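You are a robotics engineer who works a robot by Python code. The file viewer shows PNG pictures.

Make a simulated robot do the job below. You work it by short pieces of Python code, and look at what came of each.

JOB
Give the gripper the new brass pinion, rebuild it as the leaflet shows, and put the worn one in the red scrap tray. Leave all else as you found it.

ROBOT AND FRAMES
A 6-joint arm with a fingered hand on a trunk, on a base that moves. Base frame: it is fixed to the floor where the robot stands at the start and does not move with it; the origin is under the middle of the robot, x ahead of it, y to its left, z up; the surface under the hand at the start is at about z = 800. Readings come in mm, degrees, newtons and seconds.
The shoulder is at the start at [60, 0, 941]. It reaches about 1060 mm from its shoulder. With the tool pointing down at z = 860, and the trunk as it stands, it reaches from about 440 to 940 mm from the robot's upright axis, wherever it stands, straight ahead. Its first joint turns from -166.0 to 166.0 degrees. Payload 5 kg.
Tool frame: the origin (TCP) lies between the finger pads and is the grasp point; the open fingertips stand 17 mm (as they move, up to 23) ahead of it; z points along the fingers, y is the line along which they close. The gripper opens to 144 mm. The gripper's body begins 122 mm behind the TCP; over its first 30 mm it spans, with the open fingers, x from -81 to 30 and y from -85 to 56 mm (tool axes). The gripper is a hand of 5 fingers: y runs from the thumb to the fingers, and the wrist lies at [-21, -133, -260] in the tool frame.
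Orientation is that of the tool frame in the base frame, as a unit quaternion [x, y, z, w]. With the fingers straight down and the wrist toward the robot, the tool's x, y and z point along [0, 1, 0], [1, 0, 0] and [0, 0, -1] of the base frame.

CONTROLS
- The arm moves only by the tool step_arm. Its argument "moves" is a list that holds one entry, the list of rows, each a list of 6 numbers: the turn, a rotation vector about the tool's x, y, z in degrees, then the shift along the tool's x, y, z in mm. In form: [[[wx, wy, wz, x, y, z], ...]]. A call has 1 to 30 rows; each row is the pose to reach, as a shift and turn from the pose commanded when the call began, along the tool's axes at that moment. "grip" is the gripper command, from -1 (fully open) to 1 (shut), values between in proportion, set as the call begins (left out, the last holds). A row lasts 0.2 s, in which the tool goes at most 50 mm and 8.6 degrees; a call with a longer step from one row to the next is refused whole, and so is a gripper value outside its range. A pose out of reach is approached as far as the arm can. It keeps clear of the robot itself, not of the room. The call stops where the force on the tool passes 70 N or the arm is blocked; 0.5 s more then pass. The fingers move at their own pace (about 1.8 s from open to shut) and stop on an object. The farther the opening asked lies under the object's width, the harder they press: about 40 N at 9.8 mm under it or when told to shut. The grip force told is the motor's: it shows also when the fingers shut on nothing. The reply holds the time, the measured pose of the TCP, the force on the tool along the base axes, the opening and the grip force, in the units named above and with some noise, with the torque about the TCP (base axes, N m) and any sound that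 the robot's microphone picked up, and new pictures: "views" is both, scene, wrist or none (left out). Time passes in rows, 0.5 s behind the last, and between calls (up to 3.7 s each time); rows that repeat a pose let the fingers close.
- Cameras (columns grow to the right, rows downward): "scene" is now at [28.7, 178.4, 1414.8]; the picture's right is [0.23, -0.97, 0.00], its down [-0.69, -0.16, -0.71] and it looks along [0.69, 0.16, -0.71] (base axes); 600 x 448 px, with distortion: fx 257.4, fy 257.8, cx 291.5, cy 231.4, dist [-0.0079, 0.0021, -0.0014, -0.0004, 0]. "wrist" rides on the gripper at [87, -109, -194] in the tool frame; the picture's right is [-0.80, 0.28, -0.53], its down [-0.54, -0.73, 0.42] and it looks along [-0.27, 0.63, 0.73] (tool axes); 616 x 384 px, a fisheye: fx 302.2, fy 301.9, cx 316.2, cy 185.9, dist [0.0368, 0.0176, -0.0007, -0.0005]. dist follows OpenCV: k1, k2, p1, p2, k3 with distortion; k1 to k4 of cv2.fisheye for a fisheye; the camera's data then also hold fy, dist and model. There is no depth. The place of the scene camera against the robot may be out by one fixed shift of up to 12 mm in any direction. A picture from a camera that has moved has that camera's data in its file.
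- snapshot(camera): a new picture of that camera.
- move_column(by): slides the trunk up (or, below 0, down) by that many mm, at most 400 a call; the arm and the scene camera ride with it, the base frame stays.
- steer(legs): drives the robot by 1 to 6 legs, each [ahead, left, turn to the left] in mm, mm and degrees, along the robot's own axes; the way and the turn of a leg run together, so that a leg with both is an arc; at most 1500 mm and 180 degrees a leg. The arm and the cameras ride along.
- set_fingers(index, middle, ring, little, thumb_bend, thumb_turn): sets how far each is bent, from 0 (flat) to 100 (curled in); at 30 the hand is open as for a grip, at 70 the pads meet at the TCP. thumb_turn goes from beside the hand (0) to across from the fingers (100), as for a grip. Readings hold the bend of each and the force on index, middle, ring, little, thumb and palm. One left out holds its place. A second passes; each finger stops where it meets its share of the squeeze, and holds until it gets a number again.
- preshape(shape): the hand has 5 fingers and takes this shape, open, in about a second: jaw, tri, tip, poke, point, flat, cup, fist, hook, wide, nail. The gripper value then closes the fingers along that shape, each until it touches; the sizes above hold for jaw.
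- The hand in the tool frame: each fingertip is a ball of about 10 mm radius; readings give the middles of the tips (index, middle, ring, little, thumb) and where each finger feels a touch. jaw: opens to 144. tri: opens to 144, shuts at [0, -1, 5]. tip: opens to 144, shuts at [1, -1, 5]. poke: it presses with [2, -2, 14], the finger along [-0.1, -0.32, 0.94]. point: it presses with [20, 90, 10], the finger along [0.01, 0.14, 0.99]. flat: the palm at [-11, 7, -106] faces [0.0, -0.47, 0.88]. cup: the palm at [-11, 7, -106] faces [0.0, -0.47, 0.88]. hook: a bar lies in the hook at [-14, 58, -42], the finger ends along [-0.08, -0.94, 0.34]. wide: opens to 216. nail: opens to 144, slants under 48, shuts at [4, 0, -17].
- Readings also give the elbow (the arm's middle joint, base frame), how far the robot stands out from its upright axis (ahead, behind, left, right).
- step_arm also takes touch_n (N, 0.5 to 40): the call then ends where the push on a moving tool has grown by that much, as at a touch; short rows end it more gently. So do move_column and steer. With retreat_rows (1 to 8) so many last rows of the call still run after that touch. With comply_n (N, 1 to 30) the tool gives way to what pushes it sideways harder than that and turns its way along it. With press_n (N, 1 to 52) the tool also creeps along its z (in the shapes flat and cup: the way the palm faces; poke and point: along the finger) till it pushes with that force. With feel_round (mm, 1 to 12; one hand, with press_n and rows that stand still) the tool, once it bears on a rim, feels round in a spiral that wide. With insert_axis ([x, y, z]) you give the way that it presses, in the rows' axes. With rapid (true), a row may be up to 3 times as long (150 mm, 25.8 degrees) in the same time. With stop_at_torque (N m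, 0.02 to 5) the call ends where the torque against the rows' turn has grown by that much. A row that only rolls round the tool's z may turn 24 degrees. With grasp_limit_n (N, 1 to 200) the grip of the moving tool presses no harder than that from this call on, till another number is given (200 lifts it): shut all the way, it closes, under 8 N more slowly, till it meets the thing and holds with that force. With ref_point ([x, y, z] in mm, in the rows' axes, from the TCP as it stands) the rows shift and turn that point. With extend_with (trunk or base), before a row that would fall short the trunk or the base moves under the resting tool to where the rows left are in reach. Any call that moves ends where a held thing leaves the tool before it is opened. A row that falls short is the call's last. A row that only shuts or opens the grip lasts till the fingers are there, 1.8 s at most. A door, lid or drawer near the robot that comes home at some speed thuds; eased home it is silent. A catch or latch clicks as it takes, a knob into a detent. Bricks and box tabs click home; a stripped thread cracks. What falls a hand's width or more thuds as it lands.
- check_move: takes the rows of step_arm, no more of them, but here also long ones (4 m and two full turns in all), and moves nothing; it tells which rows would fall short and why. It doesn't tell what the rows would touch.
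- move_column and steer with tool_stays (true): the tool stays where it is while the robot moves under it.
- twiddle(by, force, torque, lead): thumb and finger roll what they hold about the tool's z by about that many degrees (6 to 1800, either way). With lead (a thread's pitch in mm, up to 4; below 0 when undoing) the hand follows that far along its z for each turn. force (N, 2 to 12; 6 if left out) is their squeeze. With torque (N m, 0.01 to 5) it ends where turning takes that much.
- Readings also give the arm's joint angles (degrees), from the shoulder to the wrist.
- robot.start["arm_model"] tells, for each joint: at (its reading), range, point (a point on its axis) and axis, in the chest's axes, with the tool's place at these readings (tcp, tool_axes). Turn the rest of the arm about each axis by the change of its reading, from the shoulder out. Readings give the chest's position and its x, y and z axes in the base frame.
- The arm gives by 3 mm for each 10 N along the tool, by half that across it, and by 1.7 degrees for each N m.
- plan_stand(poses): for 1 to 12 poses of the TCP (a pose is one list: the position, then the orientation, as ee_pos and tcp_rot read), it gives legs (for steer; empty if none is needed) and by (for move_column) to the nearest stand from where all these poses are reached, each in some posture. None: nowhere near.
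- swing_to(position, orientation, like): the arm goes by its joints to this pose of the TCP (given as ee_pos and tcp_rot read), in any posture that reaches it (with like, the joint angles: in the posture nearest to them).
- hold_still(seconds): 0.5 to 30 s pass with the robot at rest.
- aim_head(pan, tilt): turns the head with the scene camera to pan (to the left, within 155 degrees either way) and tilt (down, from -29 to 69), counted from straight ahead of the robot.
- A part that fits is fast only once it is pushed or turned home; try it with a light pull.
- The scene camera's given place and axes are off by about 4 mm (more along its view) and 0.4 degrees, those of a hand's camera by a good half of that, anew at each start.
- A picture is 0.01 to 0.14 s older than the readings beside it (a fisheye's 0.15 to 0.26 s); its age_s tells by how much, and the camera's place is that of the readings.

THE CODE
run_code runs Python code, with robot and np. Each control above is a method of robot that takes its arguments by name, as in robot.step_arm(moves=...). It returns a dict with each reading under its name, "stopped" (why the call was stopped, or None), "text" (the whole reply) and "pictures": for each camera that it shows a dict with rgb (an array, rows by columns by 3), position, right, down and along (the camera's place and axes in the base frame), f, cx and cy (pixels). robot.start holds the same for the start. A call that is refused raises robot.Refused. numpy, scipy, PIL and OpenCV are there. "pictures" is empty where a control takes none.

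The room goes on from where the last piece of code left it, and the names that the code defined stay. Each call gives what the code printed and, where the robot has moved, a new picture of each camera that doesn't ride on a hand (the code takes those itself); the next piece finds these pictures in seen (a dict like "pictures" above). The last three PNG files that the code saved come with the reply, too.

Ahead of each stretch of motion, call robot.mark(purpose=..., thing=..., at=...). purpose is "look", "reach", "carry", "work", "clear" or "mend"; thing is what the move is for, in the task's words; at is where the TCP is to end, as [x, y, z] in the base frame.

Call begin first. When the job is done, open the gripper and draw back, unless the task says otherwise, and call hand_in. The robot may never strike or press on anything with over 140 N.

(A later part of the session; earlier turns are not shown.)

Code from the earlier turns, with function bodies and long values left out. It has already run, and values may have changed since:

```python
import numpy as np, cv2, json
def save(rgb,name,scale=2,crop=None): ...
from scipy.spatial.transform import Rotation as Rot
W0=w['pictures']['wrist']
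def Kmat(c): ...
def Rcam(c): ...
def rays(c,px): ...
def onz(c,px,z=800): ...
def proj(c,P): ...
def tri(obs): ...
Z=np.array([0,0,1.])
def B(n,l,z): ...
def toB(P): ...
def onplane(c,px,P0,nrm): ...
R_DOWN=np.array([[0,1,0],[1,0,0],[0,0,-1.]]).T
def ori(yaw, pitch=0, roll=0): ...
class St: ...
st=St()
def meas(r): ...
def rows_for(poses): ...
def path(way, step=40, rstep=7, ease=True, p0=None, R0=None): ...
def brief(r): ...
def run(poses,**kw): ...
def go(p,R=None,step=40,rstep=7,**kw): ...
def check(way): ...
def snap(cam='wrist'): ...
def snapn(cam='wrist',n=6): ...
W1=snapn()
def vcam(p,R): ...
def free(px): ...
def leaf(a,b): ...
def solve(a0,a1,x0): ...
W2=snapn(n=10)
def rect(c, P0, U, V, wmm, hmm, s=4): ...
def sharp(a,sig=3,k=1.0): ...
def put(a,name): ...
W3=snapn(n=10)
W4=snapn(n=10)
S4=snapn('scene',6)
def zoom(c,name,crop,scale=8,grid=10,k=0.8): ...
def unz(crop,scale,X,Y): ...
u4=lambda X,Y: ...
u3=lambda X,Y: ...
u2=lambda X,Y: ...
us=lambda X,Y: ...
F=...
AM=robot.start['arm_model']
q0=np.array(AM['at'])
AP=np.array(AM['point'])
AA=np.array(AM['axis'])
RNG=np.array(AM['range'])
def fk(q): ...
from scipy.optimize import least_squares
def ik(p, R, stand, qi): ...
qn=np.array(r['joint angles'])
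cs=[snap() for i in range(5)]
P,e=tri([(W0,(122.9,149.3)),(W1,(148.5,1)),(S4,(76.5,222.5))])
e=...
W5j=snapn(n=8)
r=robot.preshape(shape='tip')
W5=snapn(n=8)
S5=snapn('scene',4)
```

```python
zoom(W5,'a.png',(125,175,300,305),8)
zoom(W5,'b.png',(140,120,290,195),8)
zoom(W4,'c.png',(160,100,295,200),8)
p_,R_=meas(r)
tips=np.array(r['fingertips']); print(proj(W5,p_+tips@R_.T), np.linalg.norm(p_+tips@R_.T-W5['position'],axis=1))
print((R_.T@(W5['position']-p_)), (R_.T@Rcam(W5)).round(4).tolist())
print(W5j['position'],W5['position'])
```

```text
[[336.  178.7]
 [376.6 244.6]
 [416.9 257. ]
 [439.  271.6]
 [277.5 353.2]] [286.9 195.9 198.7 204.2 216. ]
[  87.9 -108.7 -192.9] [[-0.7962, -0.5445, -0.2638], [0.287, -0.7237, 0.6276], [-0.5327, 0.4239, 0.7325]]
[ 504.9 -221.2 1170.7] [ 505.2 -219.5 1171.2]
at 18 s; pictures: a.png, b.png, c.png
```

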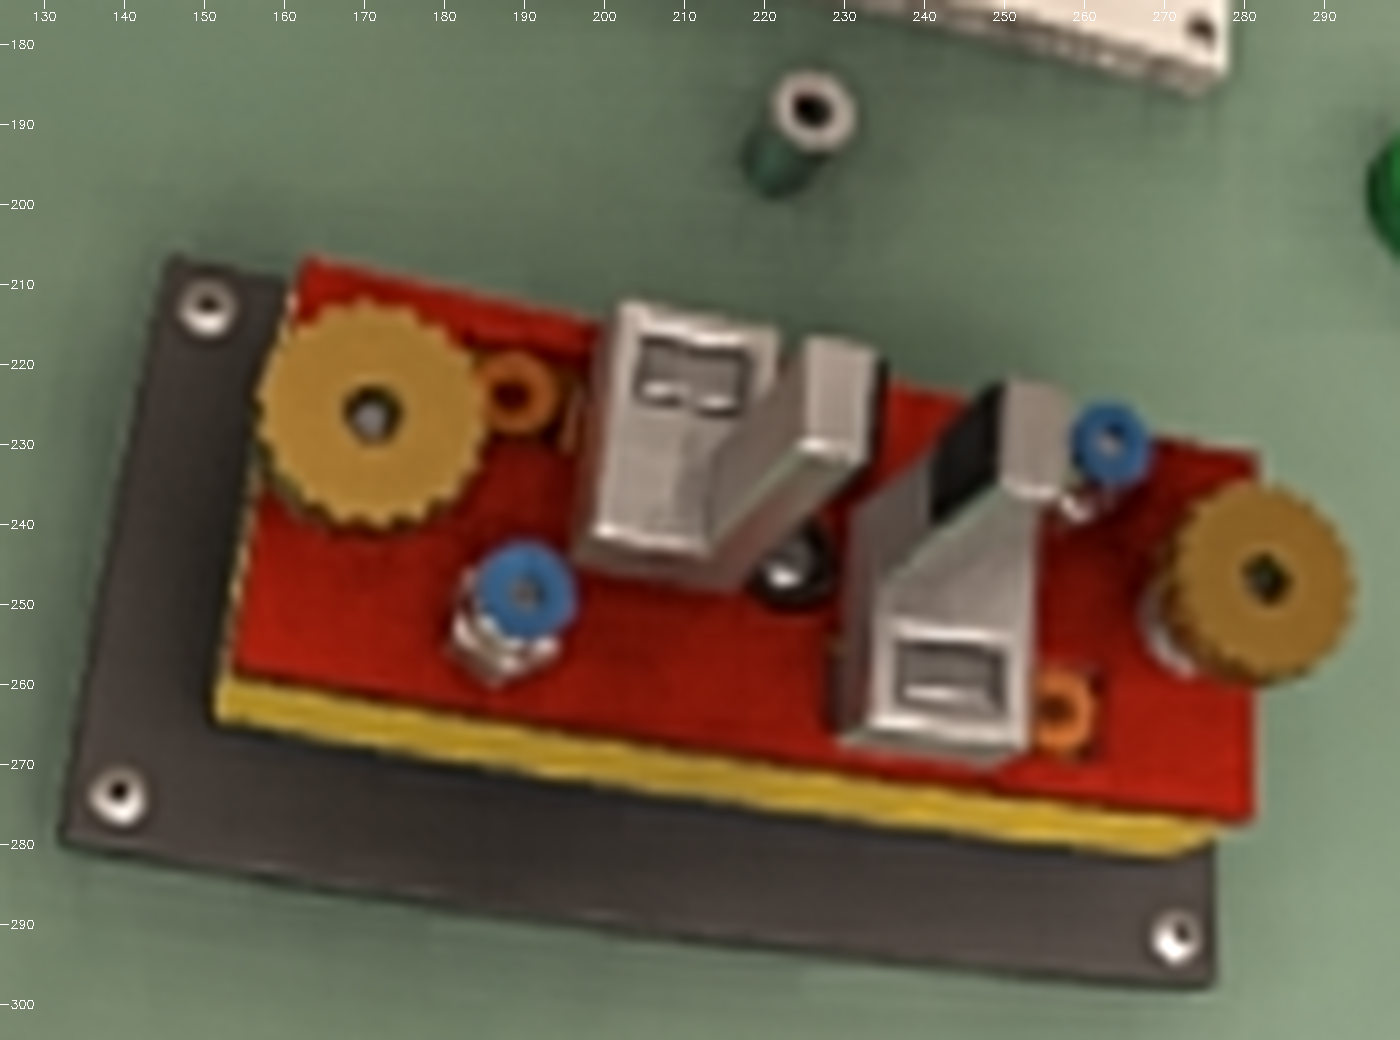

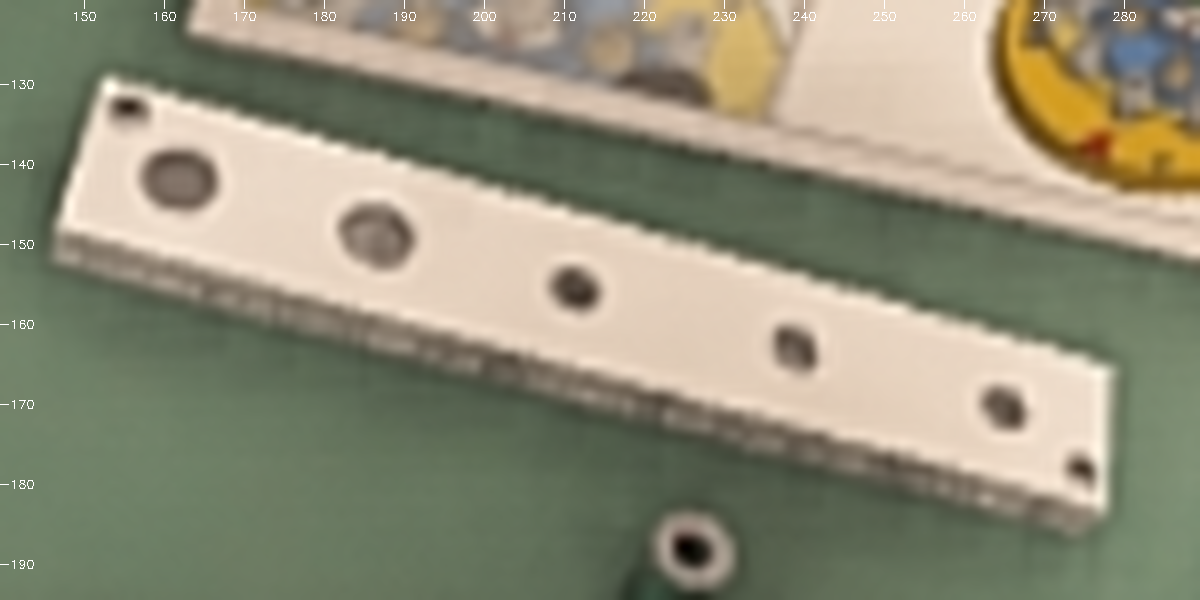

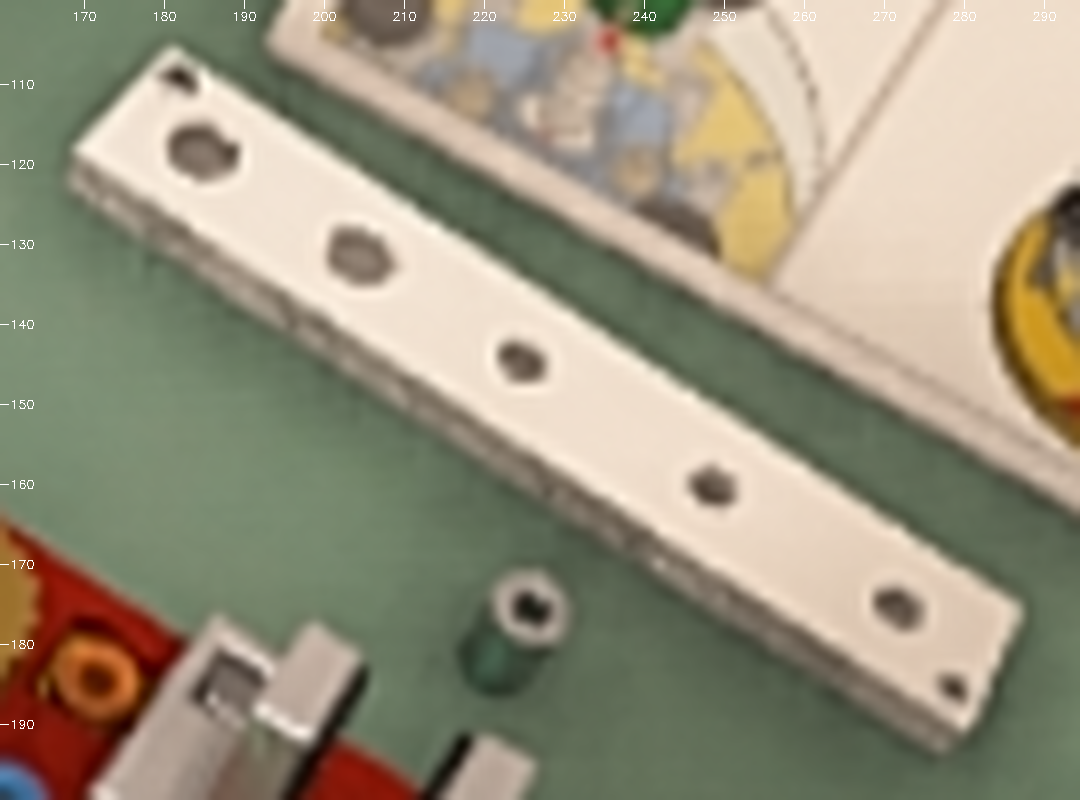

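```python
def overlay(c,name,crop,scale,lines=(),pts=(),circ=(),k=0.8):
    a=zoom(c,None,crop,scale,10 if crop[2]-crop[0]<200 else 20,k)
    f=lambda px:np.round(((np.array(px)-crop[:2]+0.5)*scale-0.5)*16).astype(np.int32)
    for Ln in lines: cv2.polylines(a,[f(proj(c,Ln))],False,(0,255,255),1,cv2.LINE_AA,4)
    for P in pts:
        x,y=f(proj(c,P)[0])//16; cv2.drawMarker(a,(int(x),int(y)),(255,0,255),cv2.MARKER_CROSS,10,1)
    for P,rad in circ:
        d=np.array(P)-c['position']; d/=np.linalg.norm(d); e1=np.cross(d,Z); e1/=np.linalg.norm(e1); e2=np.cross(d,e1); t=np.linspace(0,2*np.pi,40)
        cv2.polylines(a,[f(proj(c,P+rad*(np.outer(np.cos(t),e1)+np.outer(np.sin(t),e2))))],False,(255,255,0),1,cv2.LINE_AA,4)
    if name: put(a,name)
    return a
def ring(P,rad,n=40):
    t=np.linspace(0,2*np.pi,n); return np.array(P)+rad*np.c_[np.cos(t),np.sin(t),0*t]
T5=p_+tips@R_.T
a1=overlay(W5,None,(310,150,380,210),10,circ=[(T5[0],10)]); a2=overlay(W5,None,(245,320,315,380),10,circ=[(T5[4],10)])
put(np.hstack([a1,a2]),'a.png')
g=lambda c:cv2.cvtColor(np.asarray(c['rgb'],np.float32),cv2.COLOR_RGB2GRAY)
print(cv2.phaseCorrelate(g(W5j)[180:300,130:300].astype(float),g(W5)[180:300,130:300].astype(float),cv2.createHanningWindow((170,120),cv2.CV_64F)))
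X=B(498,-458,864); print(proj(W5j,X).round(2).tolist(),proj(W5,X).round(2).tolist())
u5=lambda X,Y:(W5,unz((125,175),8,X,Y)); u5h=lambda X,Y:(W5,unz((140,120),8,X,Y)); u4h=lambda X,Y:(W4,unz((160,100),8,X,Y))
F={'nutL':[u4(411,198),u3(534,552),u2(582,312),u5(373,413)],'nutR':[u4(1205,692),u5(1266,579)],
'fitL':[u4(479,406),u2(672,402),u5(526,591)],'fitR':[u4(1105,513),u5(1110,443)],'jawL':[u4(790,279),u3(860,518),u5(838,400)],'jawR':[u4(963,393),u3(936,540),u5(1038,440)],
'covBL':[u4(440,95),u3(385,472),u2(392,270),u5(303,257)],'covFL':[u4(212,393),u2(520,520),u5(235,662)],'covFR':[u4(1130,948),u5(1254,820)],'covBR':[u4(1282,617),u5(1260,455)],
'scrFL':[u4(113,541),u2(302,722),u5(119,795)],'scrFR':[u4(1063,1101),u2(738,660),u5(1176,937)],'scrBL':[u2(147,384),u5(208,308),u3(175,520)],
'jawLBL':[u4(695,215),u3(597,492),u2(565,243),u5(622,301)],'bush':[u4(1010,207),u3(497,406),u2(340,175),u5(812,110)],
'h1':[u4h(203,152),u5h(180,180),u3(142,134)],'h2':[u4h(360,256),u5h(377,236)],'h3':[u4h(521,362),u5h(575,288)],'h4':[u4h(712,486),u5h(795,349)],'h5':[u4h(897,609),u5h(1004,408)],'hs2':[u4h(953,687),u5h(1080,468),u3(653,363)],
'bufL':[u4(577,278),u5(514,394)],'bufR':[u4(969,764),u5(1054,710)]}
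for k,o in F.items():
    P,e=tri(o); print(k,toB(P),e)
```

```text
((-0.5367903291813576, -0.44755311709429435), 1.0144305974620087)
[[222.77, 243.34]] [[223.73, 245.12]]
nutL [ 497.7 -398.2  889.1] [array([-0.1,  0.2]), array([-1.1, -0.1]), array([ 0.5, -0.4]), array([0.5, 0.3])]
nutR [ 500.8 -518.2  886. ] [array([-0.1,  0.1]), array([ 0.1, -0.1])]
fitL [ 481.5 -420.   884.3] [array([-0.2,  0.2]), array([-0.1, -0.3]), array([0.1, 0.2])]
fitR [ 517.6 -495.8  882.2] [array([-0.1,  0.1]), array([ 0.1, -0.1])]
jawL [ 497.6 -445.9  925.9] [array([-0.7,  0.4]), array([-0.3, -0.8]), array([0.7, 0.4])]
jawR [ 498.  -469.6  925.4] [array([-0.3,  0.3]), array([-0.2, -0.6]), array([0.3, 0.5])]
covBL [ 524.2 -386.9  865.4] [array([-0.1,  0.2]), array([-1. , -0.7]), array([ 0.4, -0.3]), array([0.5, 0.8])]
covFL [ 470.8 -387.5  863.2] [array([0.1, 0.3]), array([-0.1, -0.4]), array([-0.3,  0.4])]
covFR [ 472.9 -528.8  862.1] [array([-0.2,  0.2]), array([ 0.1, -0.2])]
covBR [ 528.7 -528.2  862.4] [array([-0.2,  0.1]), array([ 0.1, -0.2])]
scrFL [ 460.6 -376.2  811.6] [array([-0.2,  0.2]), array([-0.2, -0.5]), array([0.1, 0.5])]
scrFR [ 463.3 -540.3  811. ] [array([-0.3,  0.1]), array([-0.2, -0.3]), array([0.3, 0.3])]
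scrBL [ 534.4 -375.7  812.5] [array([ 0.5, -0.4]), array([0.4, 0.5]), array([-1. , -0.2])]
jawLBL [ 523.1 -427.8  879.6] [array([-0.1,  0.2]), array([-1.3, -0.1]), array([ 0.6, -0.5]), array([0.6, 0.3])]
bush [ 587.9 -463.4  823. ] [array([-0.2,  0.1]), array([-0.8, -0.6]), array([0.4, 0. ]), array([0.5, 0.3])]
h1 [ 635.9 -366.3  814.3] [array([-0.3, -0.2]), array([0.6, 0.1]), array([-0.2,  0. ])]
h2 [ 639.5 -401.1  809.7] [array([-0.2,  0.1]), array([ 0.1, -0.2])]
h3 [ 639.6 -437.2  810.7] [array([ 0., -0.]), array([-0.,  0.])]
h4 [ 641.6 -479.6  809. ] [array([-0.1,  0. ]), array([ 0. , -0.1])]
h5 [ 642.4 -521.9  808.2] [array([ 0., -0.]), array([-0.,  0.])]
hs2 [ 628.1 -535.9  816.6] [array([-0.4, -0.3]), array([0.7, 0.5]), array([-0.3, -0.3])]
bufL [ 514.2 -417.5  862.4] [array([-0.1,  0.1]), array([ 0.1, -0.1])]
bufR [ 485.1 -498.2  860.5] [array([-0.1,  0.1]), array([ 0.1, -0.1])]
at 18 s; pictures: a.png
```

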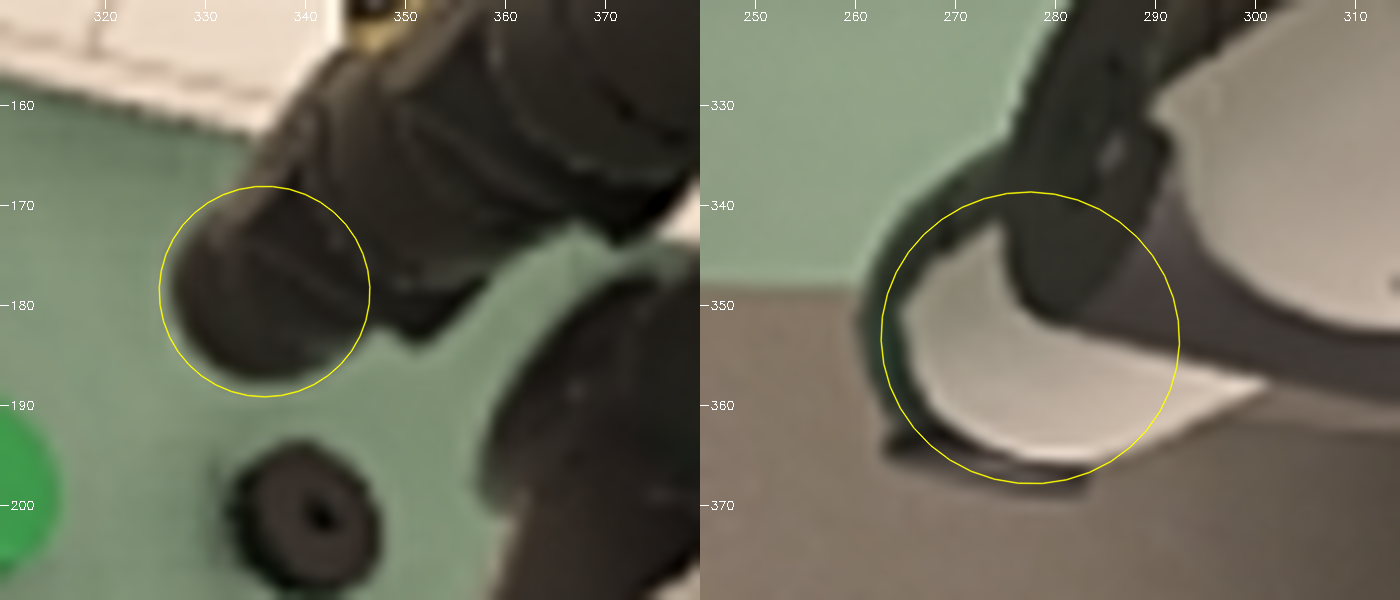

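```python
C0=B(498.5,-457.8,0); YA=20.9
def A(a,b,z):
    y=np.radians(YA); return C0+a*np.array([np.cos(y),np.sin(y),0])+b*np.array([-np.sin(y),np.cos(y),0])+z*Z
def toA(P):
    y=np.radians(YA); d=np.array(P)-C0; return np.stack([d@np.array([np.cos(y),np.sin(y),0]),d@np.array([-np.sin(y),np.cos(y),0]),d@Z],-1)
LOG=[]
def blend(r,al=0.6):
    p,R=meas(r); st.p=st.p+al*(p-st.p); st.R=st.R@Rot.from_rotvec(al*Rot.from_matrix(st.R.T@R).as_rotvec()).as_matrix()
def ypr(R):
    return Rot.from_matrix(R@R_DOWN.T).as_euler('ZXY',degrees=True)
def brief(r):
    p,R=meas(r); t=np.array(r['fingertips'])
    print('t',r['time_s'],'A',toA(p),'ypr',ypr(R).round(2).tolist(),'F',r['contact_force'],'T',r['torque'],'open',r['opening'],'gf',r['grip_force'],'ff',r['finger forces'],'tips',t[0],t[4],'stopped',r['stopped'])
    extra=[l for l in r['text'].split('\n') if l.split(':')[0] not in ('time_s','ee_pos','tcp_rot','contact_force','torque','opening','grip_force','shape','bend','finger forces','fingertips','joint angles','elbow','trunk travel left (down, up)','robot x, y, heading','stands out','chest position','chest axes','head pan, tilt',"joints allow a turn about the tool's z of")]
    if extra: print('   ',extra)
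def run(poses,**kw):
    assert len(poses)<=30,len(poses)
    r=robot.step_arm(moves=[rows_for(poses)],**kw); st.last=r; LOG.append(r)
    if r['stopped'] or 'press_n' in kw or 'comply_n' in kw: st.p,st.R=meas(r)
    else:
        st.p,st.R=np.array(poses[-1][0],float),poses[-1][1]
        if np.linalg.norm(r['contact_force'])<2: blend(r)
    brief(r); return r
def G(mm): return float(np.clip(1-mm/72.,-1,1))
def mark(purpose,thing,p): robot.mark(purpose=purpose,thing=thing,at=[round(float(x),1) for x in p])
RA=ori(YA)
print(toA(B(497.6,-445.9,926)),toA(B(498,-469.6,925.4)))
mark('reach','left jaw',A(0,12,915))
r=go(A(0,12,955),RA,step=20,rstep=4,grip=G(40))
W6=snapn(n=4)
save(W6['rgb'],'w6.png',2)
```

```text
[ -0.7  11.9 926. ] [ -0.7 -11.8 925.4]
t 20.4 A [ -0.4  11.6 953.7] ypr [21.19, 0.25, 0.03] F [0.2, 0.0, 0.3] T [0.03, -0.04, 0.02] open 40.1 gf 0.0 ff [0.0, 0.0, 0.0, 0.0, 0.0, 0.0] tips [-0.7 29.   5.7] [  0.5 -31.1   4.5] stopped None
at 20 s; pictures: scene, w6.png
```

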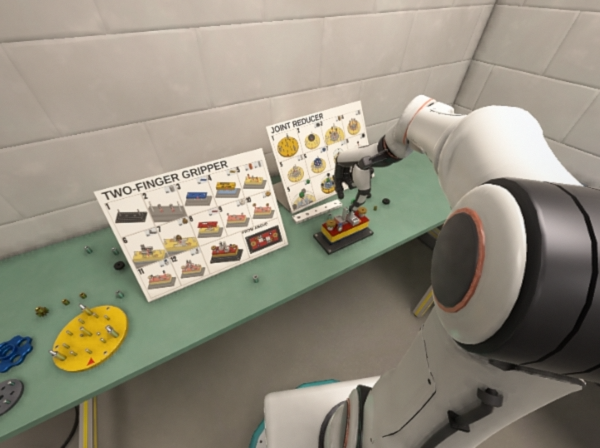

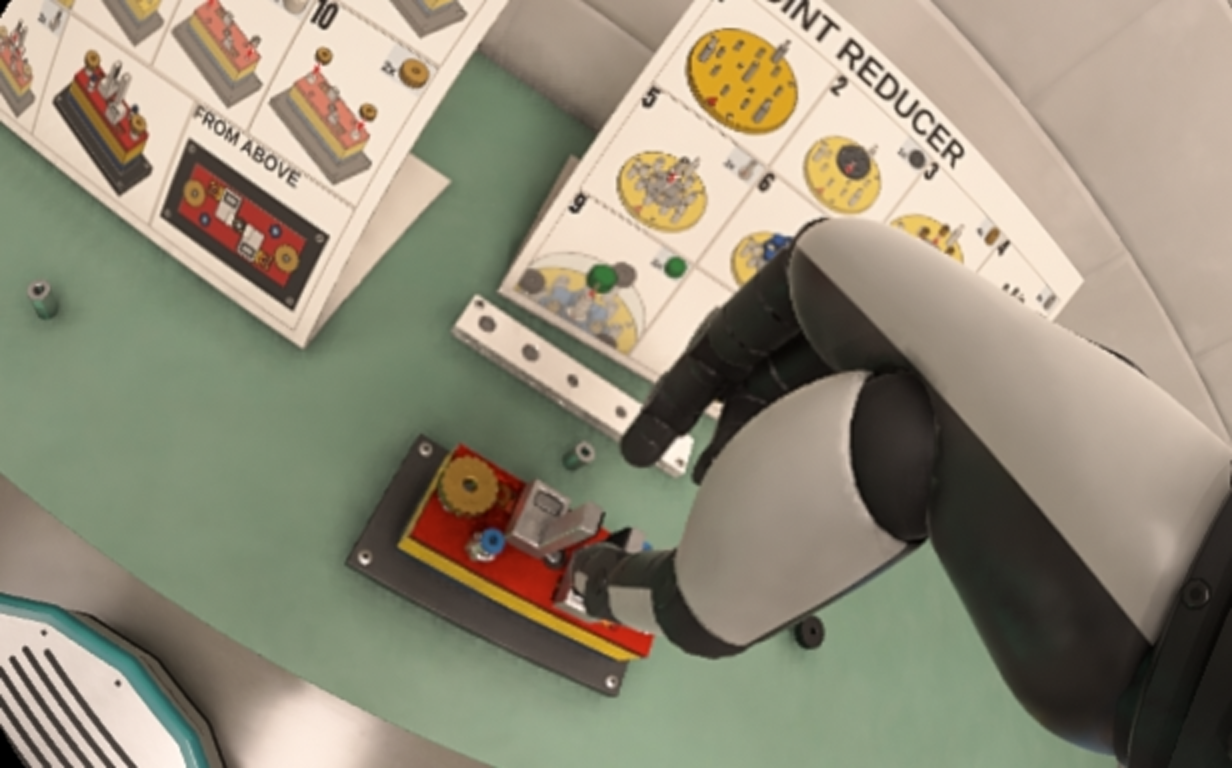

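```python
def rectA(a0,a1,b0,b1,z):
    c=[(a0,b0),(a1,b0),(a1,b1),(a0,b1),(a0,b0)]; out=[]
    for i in range(4):
        for f in np.linspace(0,1,8): out.append(A(c[i][0]+(c[i+1][0]-c[i][0])*f,c[i][1]+(c[i+1][1]-c[i][1])*f,z))
    return np.array(out)
def model():
    m=[rectA(-27.5,27.5,-71,71,863.5)]
    for s in (1,-1):
        m+=[ring(A(0,60*s,888),13),ring(A(0,60*s,888),3),ring(A(-18*s,38*s,883.5),5.5),rectA(-7*s,7*s,8.5*s,15.5*s,925.5),rectA(-7*s,25*s,8.5*s,29.5*s,879)]
        m+=[ring(A(37*s,82,811.5),3.5),ring(A(37*s,-82,811.5),3.5)]
    return m
overlay(W6,'a.png',(165,205,340,355),8,model())
overlay(W5,'b.png',(125,175,300,305),8,model())
```

```text
at 20 s; pictures: a.png, b.png
```

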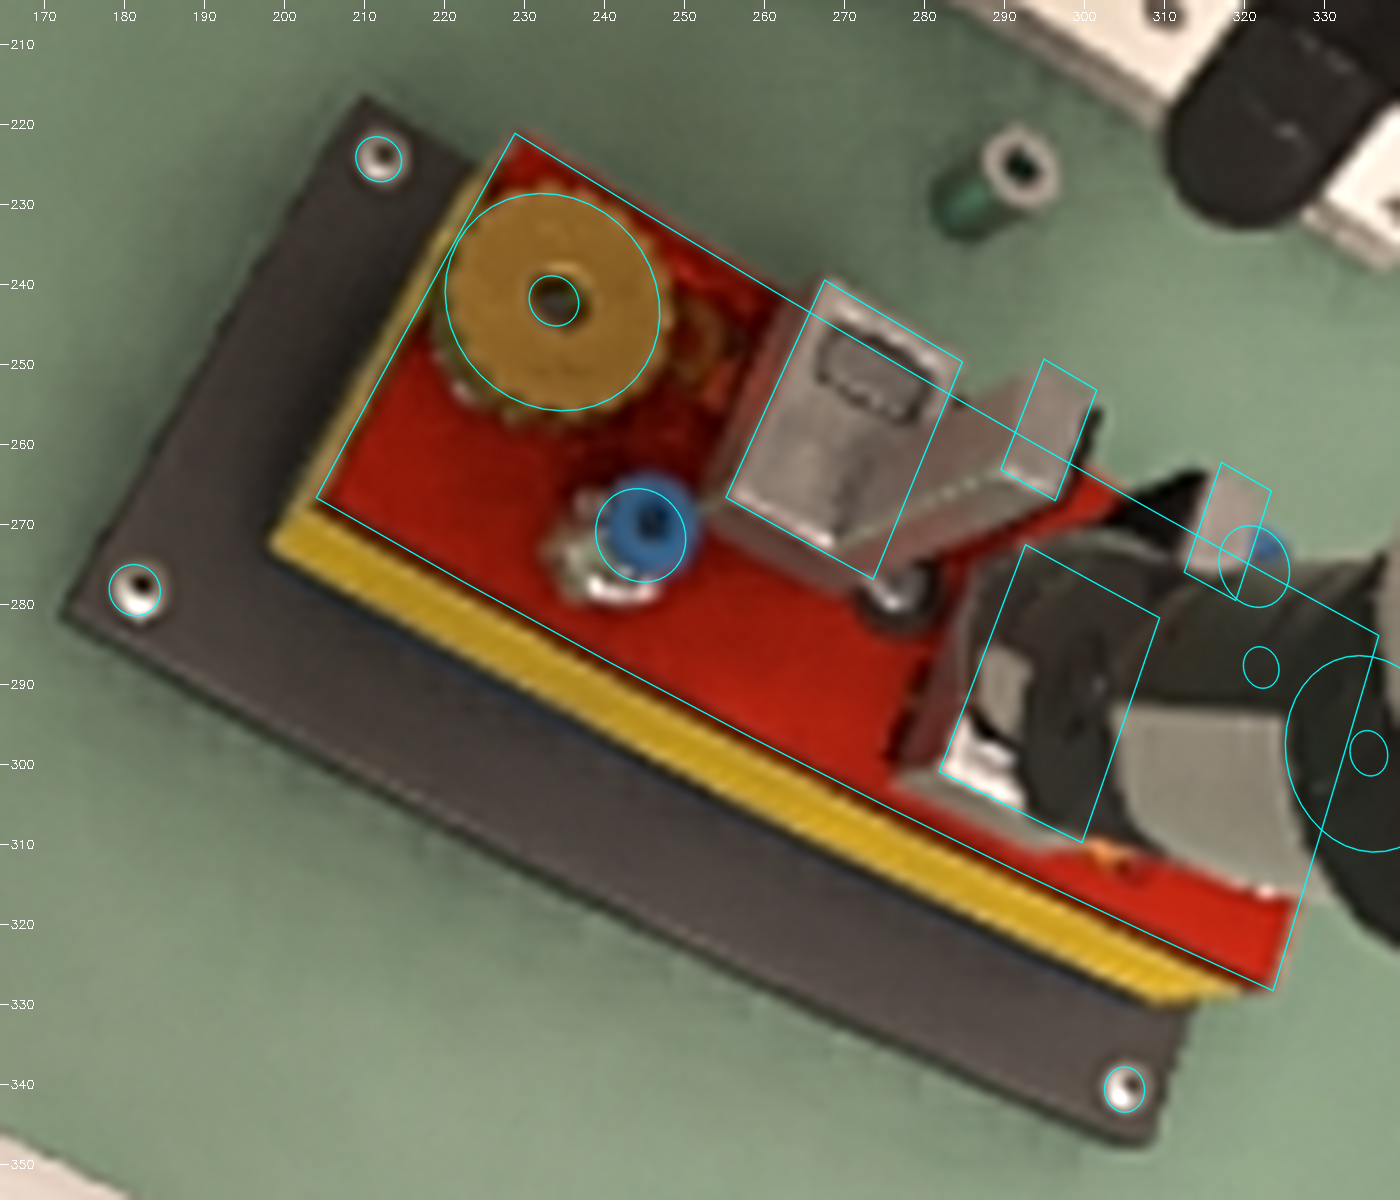

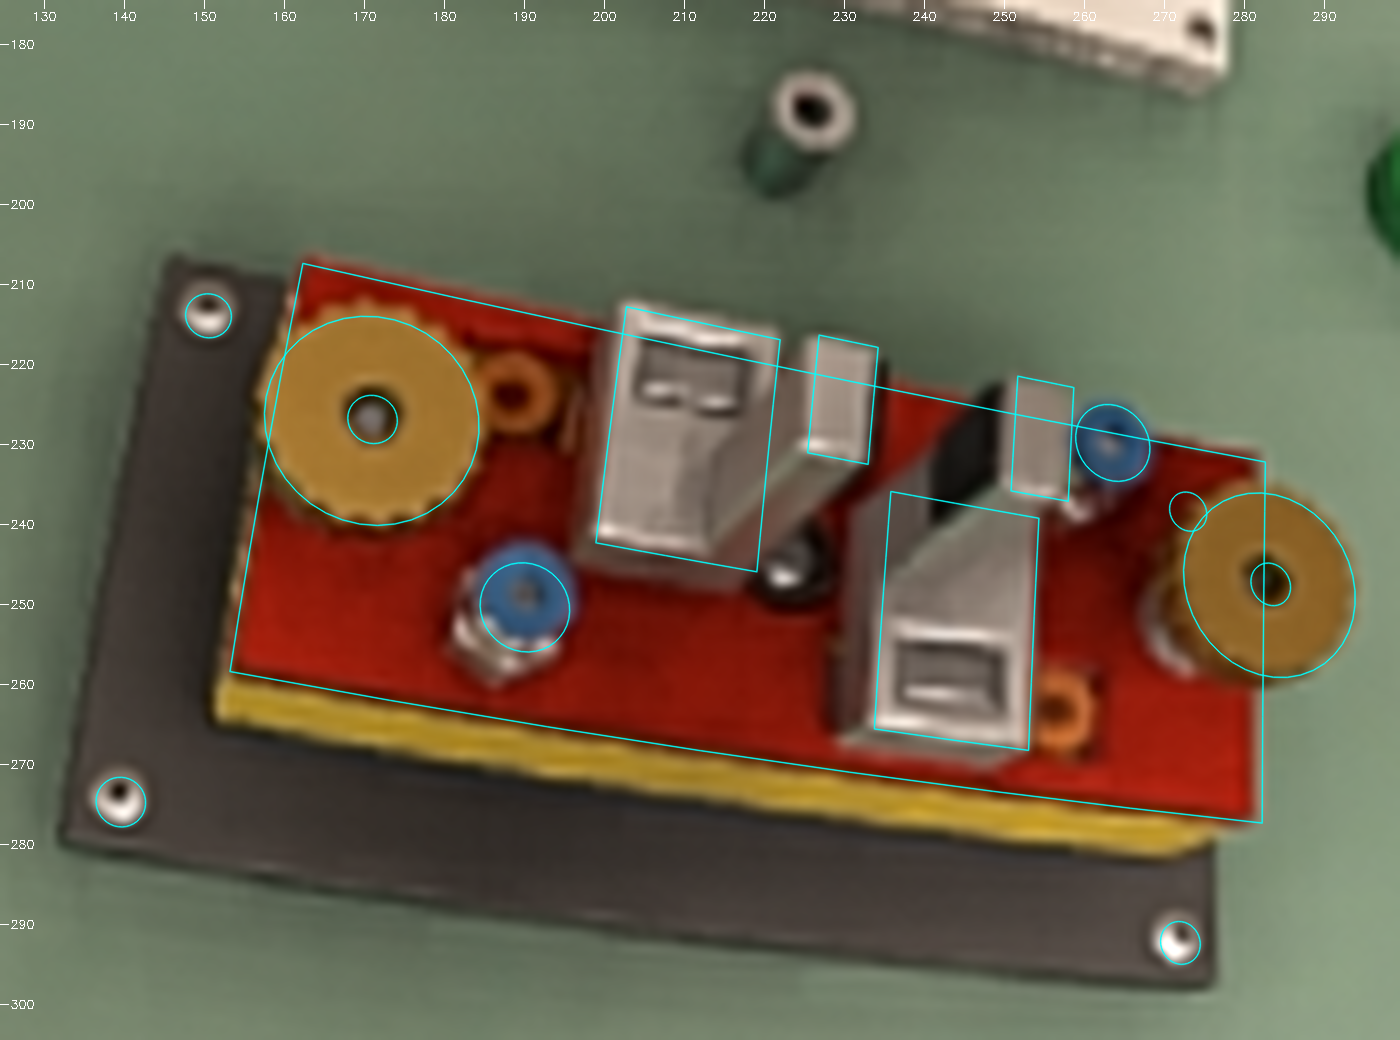

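```python
r=go(A(1,12.4,914),RA,step=14)
W7=snap()
r=run([(st.p,st.R)],grip=1,grasp_limit_n=15)
W8=snap()
a1=overlay(W7,None,(240,190,360,320),6); a2=overlay(W8,None,(240,190,360,320),6)
put(np.hstack([a1,a2]),'a.png'); print(r['text'])
```

```text
t 21.6 A [ -0.4  12.9 916.1] ypr [21.19, -0.16, 0.03] F [1.0, 0.5, 0.2] T [-0.01, 0.01, 0.01] open 40.7 gf 0.1 ff [0.0, 0.0, 0.0, 0.1, 0.0, 0.1] tips [-0.7 29.   5.7] [  0.5 -31.1   4.5] stopped None
t 23.7 A [ -0.3  12.7 915.9] ypr [21.1, -0.16, 0.03] F [-0.3, 0.2, 0.2] T [0.02, -0.05, -0.04] open 11.6 gf 14.9 ff [12.9, 0.0, 0.1, 0.0, 12.4, 0.0] tips [ 2.5 13.1  4.9] [  1.  -17.7   3.6] stopped None
    ['mean force: [0.15, 0.05, 0.12]', 'touch: [[1.3, 6.0, 5.5], -, -, -, [1.2, -8.5, 4.5]]']
time_s: 23.7
ee_pos: [620.2, -247.9, 915.9]
tcp_rot: [0.566, 0.825, -0.001, 0.001]
contact_force: [-0.3, 0.2, 0.2]
mean force: [0.15, 0.05, 0.12]
torque: [0.02, -0.05, -0.04]
opening: 11.6
grip_force: 14.9
shape: tip
bend: [68.0, 97.0, 98.0, 99.0, 66.0, 100.0]
finger forces: [12.9, 0.0, 0.1, 0.0, 12.4, 0.0]
fingertips: [[2.5, 13.1, 4.9], [-12.0, -4.9, -74.3], [-34.2, -11.5, -85.9], [-51.4, -10.8, -93.9], [1.0, -17.7, 3.6]]
touch: [[1.3, 6.0, 5.5], -, -, -, [1.2, -8.5, 4.5]]
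joint angles: [21.5, 1.3, 0.0, 110.6, 21.6, 52.3, -77.3]
elbow: [135.3, -166.3, 1290.3]
joints allow a turn about the tool's z of: [20.0, -80.0]
trunk travel left (down, up): [-350.0, 240.0]
robot x, y, heading: [29.8, -148.2, -0.3]
stands out: [658.0, 319.0, 319.0, 319.0]
chest position: [32.5, -149.5, 939.6]
chest axes: [[1.0, -0.0059, -0.0008], [0.0059, 1.0, 0.0], [0.0008, 0.0, 1.0]]
head pan, tilt: [-8.0, 45.0]
at 24 s; pictures: scene, a.png
```

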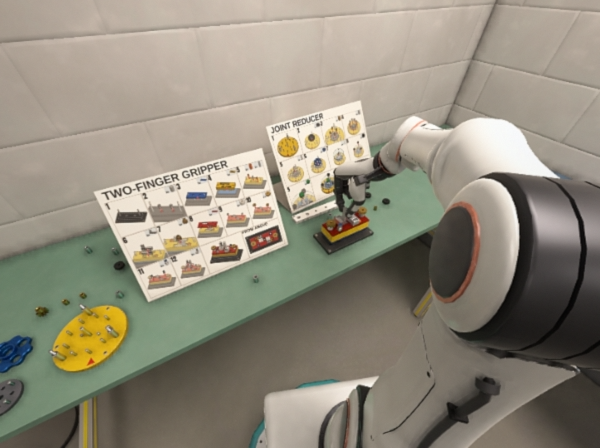

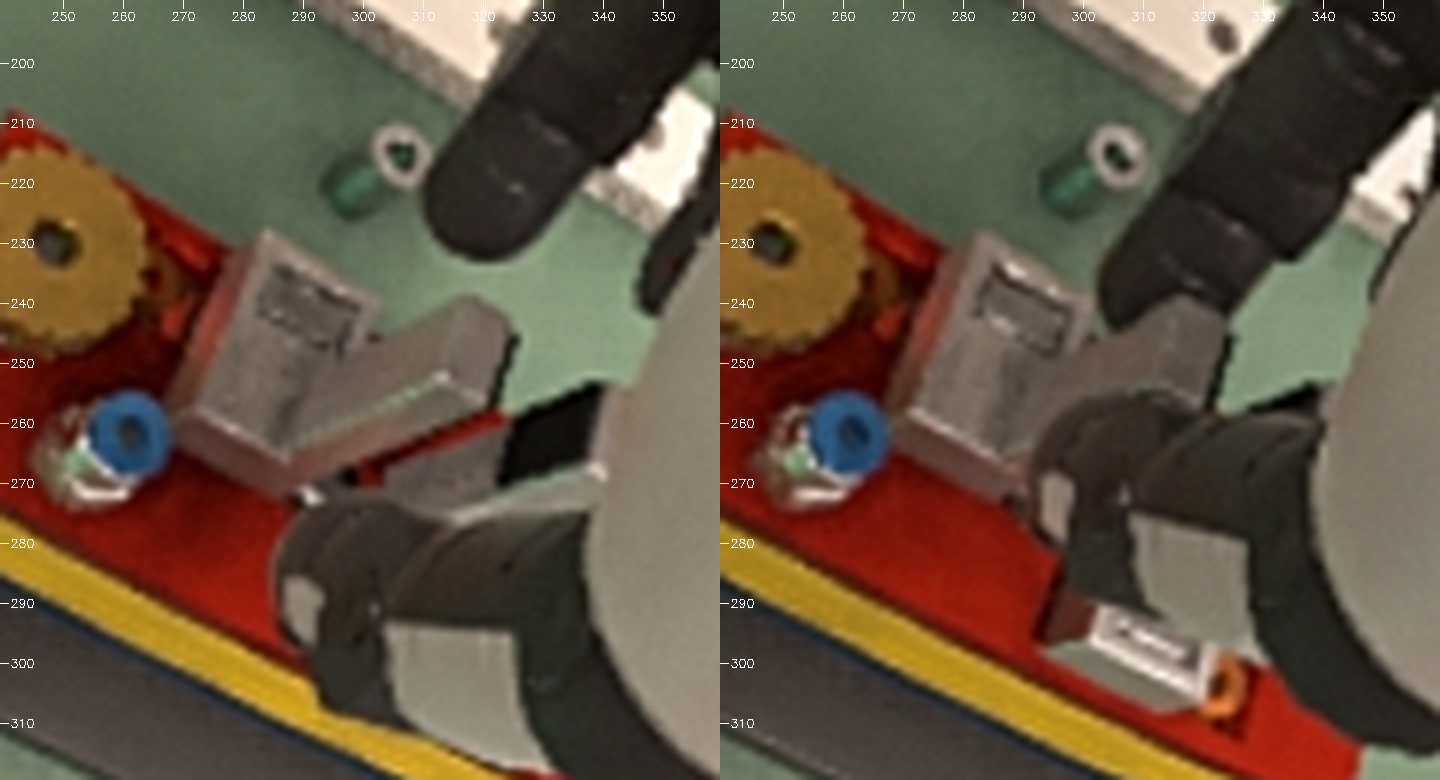

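```python
GRASP={}
GRASP['jawL']=dict(pose=meas(r),cmd=(st.p.copy(),st.R.copy()),img=W8,pre=W7,r=r)
overlay(W7,'a.png',(170,190,345,345),8,model())
print(W7['position'],W8['position'])
```

```text
[ 487.7 -205.  1109. ] [ 487.8 -205.1 1108.7]
at 24 s; pictures: a.png
```

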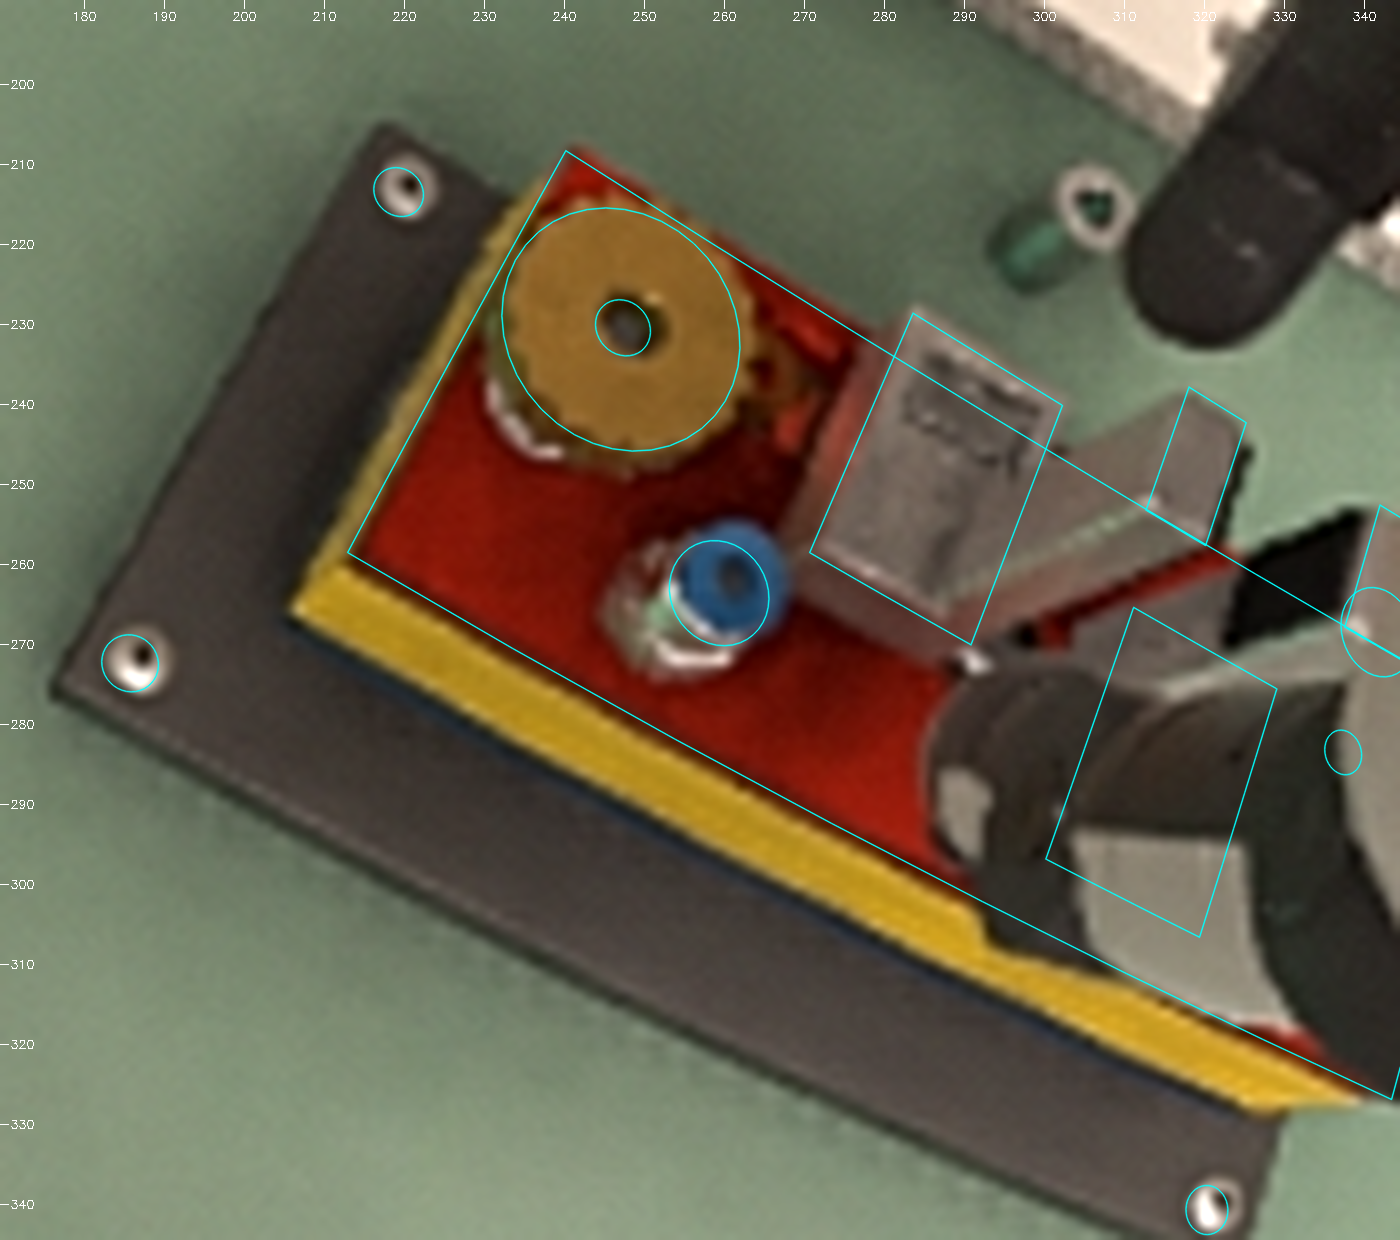

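```python
mark('carry','left jaw',A(-10,200,853))
p0=st.p.copy()
r=run([(p0+Z*d,st.R) for d in (2,5,9,13,17,22,28)],touch_n=14)
W9=snap(); zoom(W9,'a.png',(170,190,380,345),6)
```

```text
t 25.5 A [ -0.5  12.2 943.5] ypr [21.09, -0.25, -0.04] F [0.3, -0.3, -0.7] T [-0.02, -0.01, -0.05] open 9.8 gf 14.8 ff [10.6, 0.0, 0.0, 0.0, 10.7, 0.0] tips [2.8 8.8 5.1] [  0.3 -12.7   3.1] stopped None
    ['touch: [[2.7, 5.8, 4.7], -, -, -, [-0.1, -7.8, 3.3]]', 'heard: pop']
at 26 s; pictures: scene, a.png
```

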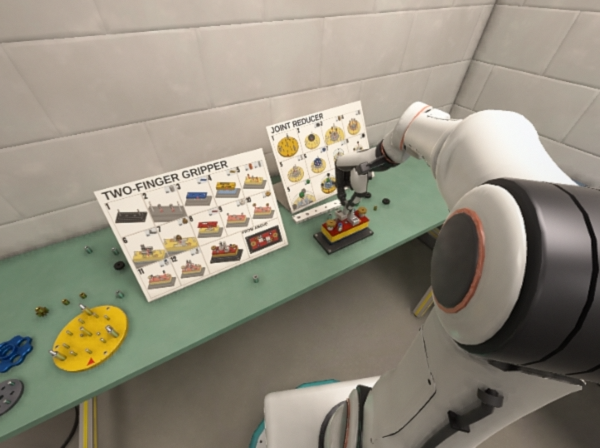

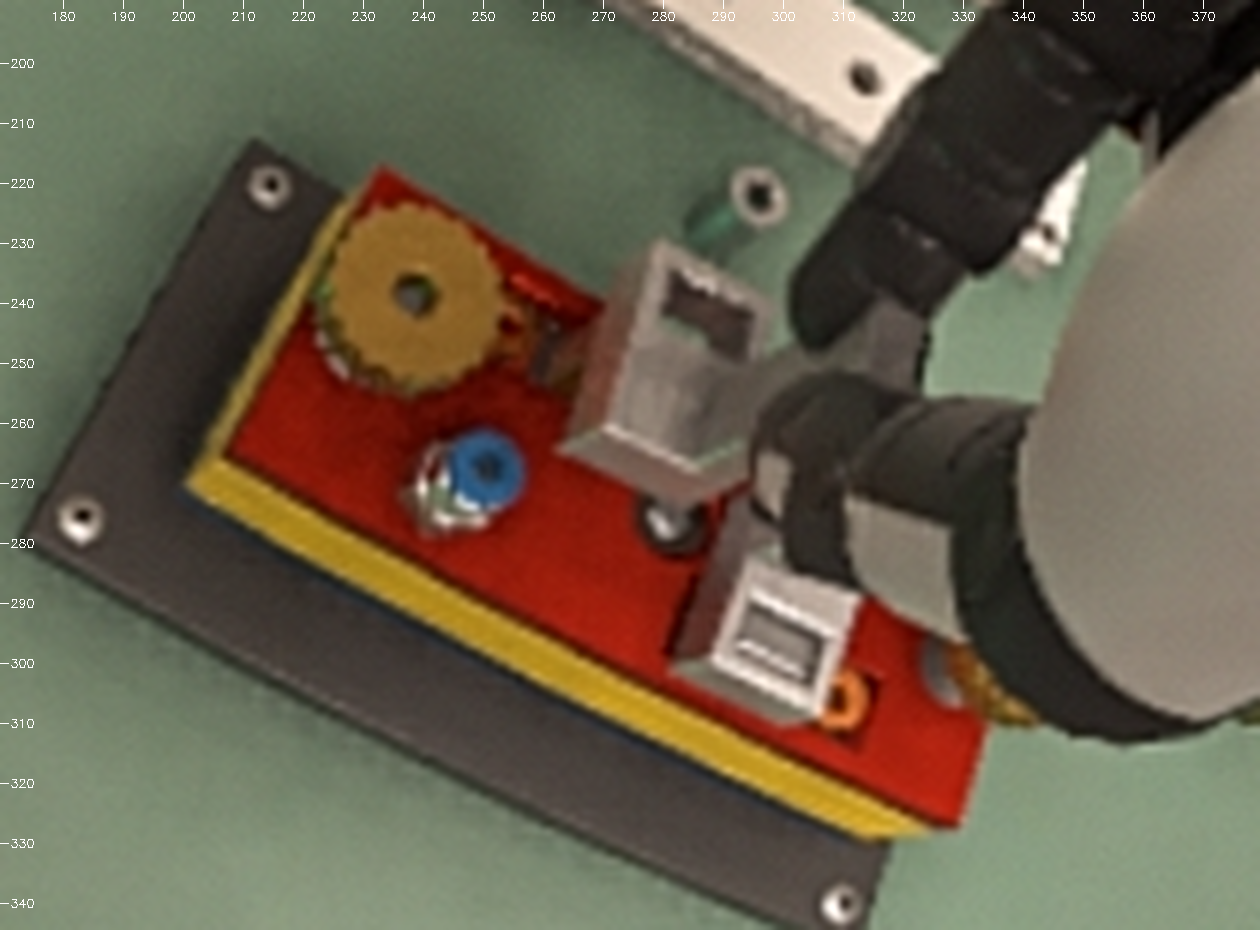

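```python
print(r['text'])
W9=snapn(n=5)
a1=overlay(W8,None,(255,215,340,300),9); a2=overlay(W9,None,(255,215,340,300),9)
put(np.hstack([a1,a2])**0.8*3.0,'a.png')
S=snapn('scene',5); zoom(S,'b.png',(310,160,390,250),11)
print(np.abs(snap()['rgb'].astype(float)-snap()['rgb']).mean())
```

```text
time_s: 25.5
ee_pos: [620.2, -248.5, 943.5]
tcp_rot: [0.566, 0.825, -0.001, 0.002]
contact_force: [0.3, -0.3, -0.7]
torque: [-0.02, -0.01, -0.05]
opening: 9.8
grip_force: 14.8
shape: tip
bend: [70.0, 100.0, 100.0, 100.0, 67.0, 100.0]
finger forces: [10.6, 0.0, 0.0, 0.0, 10.7, 0.0]
fingertips: [[2.8, 8.8, 5.1], [-12.3, -3.4, -81.9], [-35.8, -5.5, -94.0], [-52.6, -7.8, -99.4], [0.3, -12.7, 3.1]]
touch: [[2.7, 5.8, 4.7], -, -, -, [-0.1, -7.8, 3.3]]
joint angles: [21.5, 0.1, 0.0, 108.1, 18.5, 55.9, -75.4]
elbow: [128.1, -167.3, 1295.5]
joints allow a turn about the tool's z of: [180.0, -80.0]
trunk travel left (down, up): [-350.0, 240.0]
robot x, y, heading: [29.8, -148.2, -0.3]
stands out: [658.0, 319.0, 319.0, 319.0]
chest position: [32.4, -149.5, 939.6]
chest axes: [[1.0, -0.0059, -0.0007], [0.0059, 1.0, -0.0001], [0.0007, 0.0001, 1.0]]
head pan, tilt: [-8.0, 45.0]
heard: pop
1.844033245400433
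at 26 s; pictures: a.png, b.png
```

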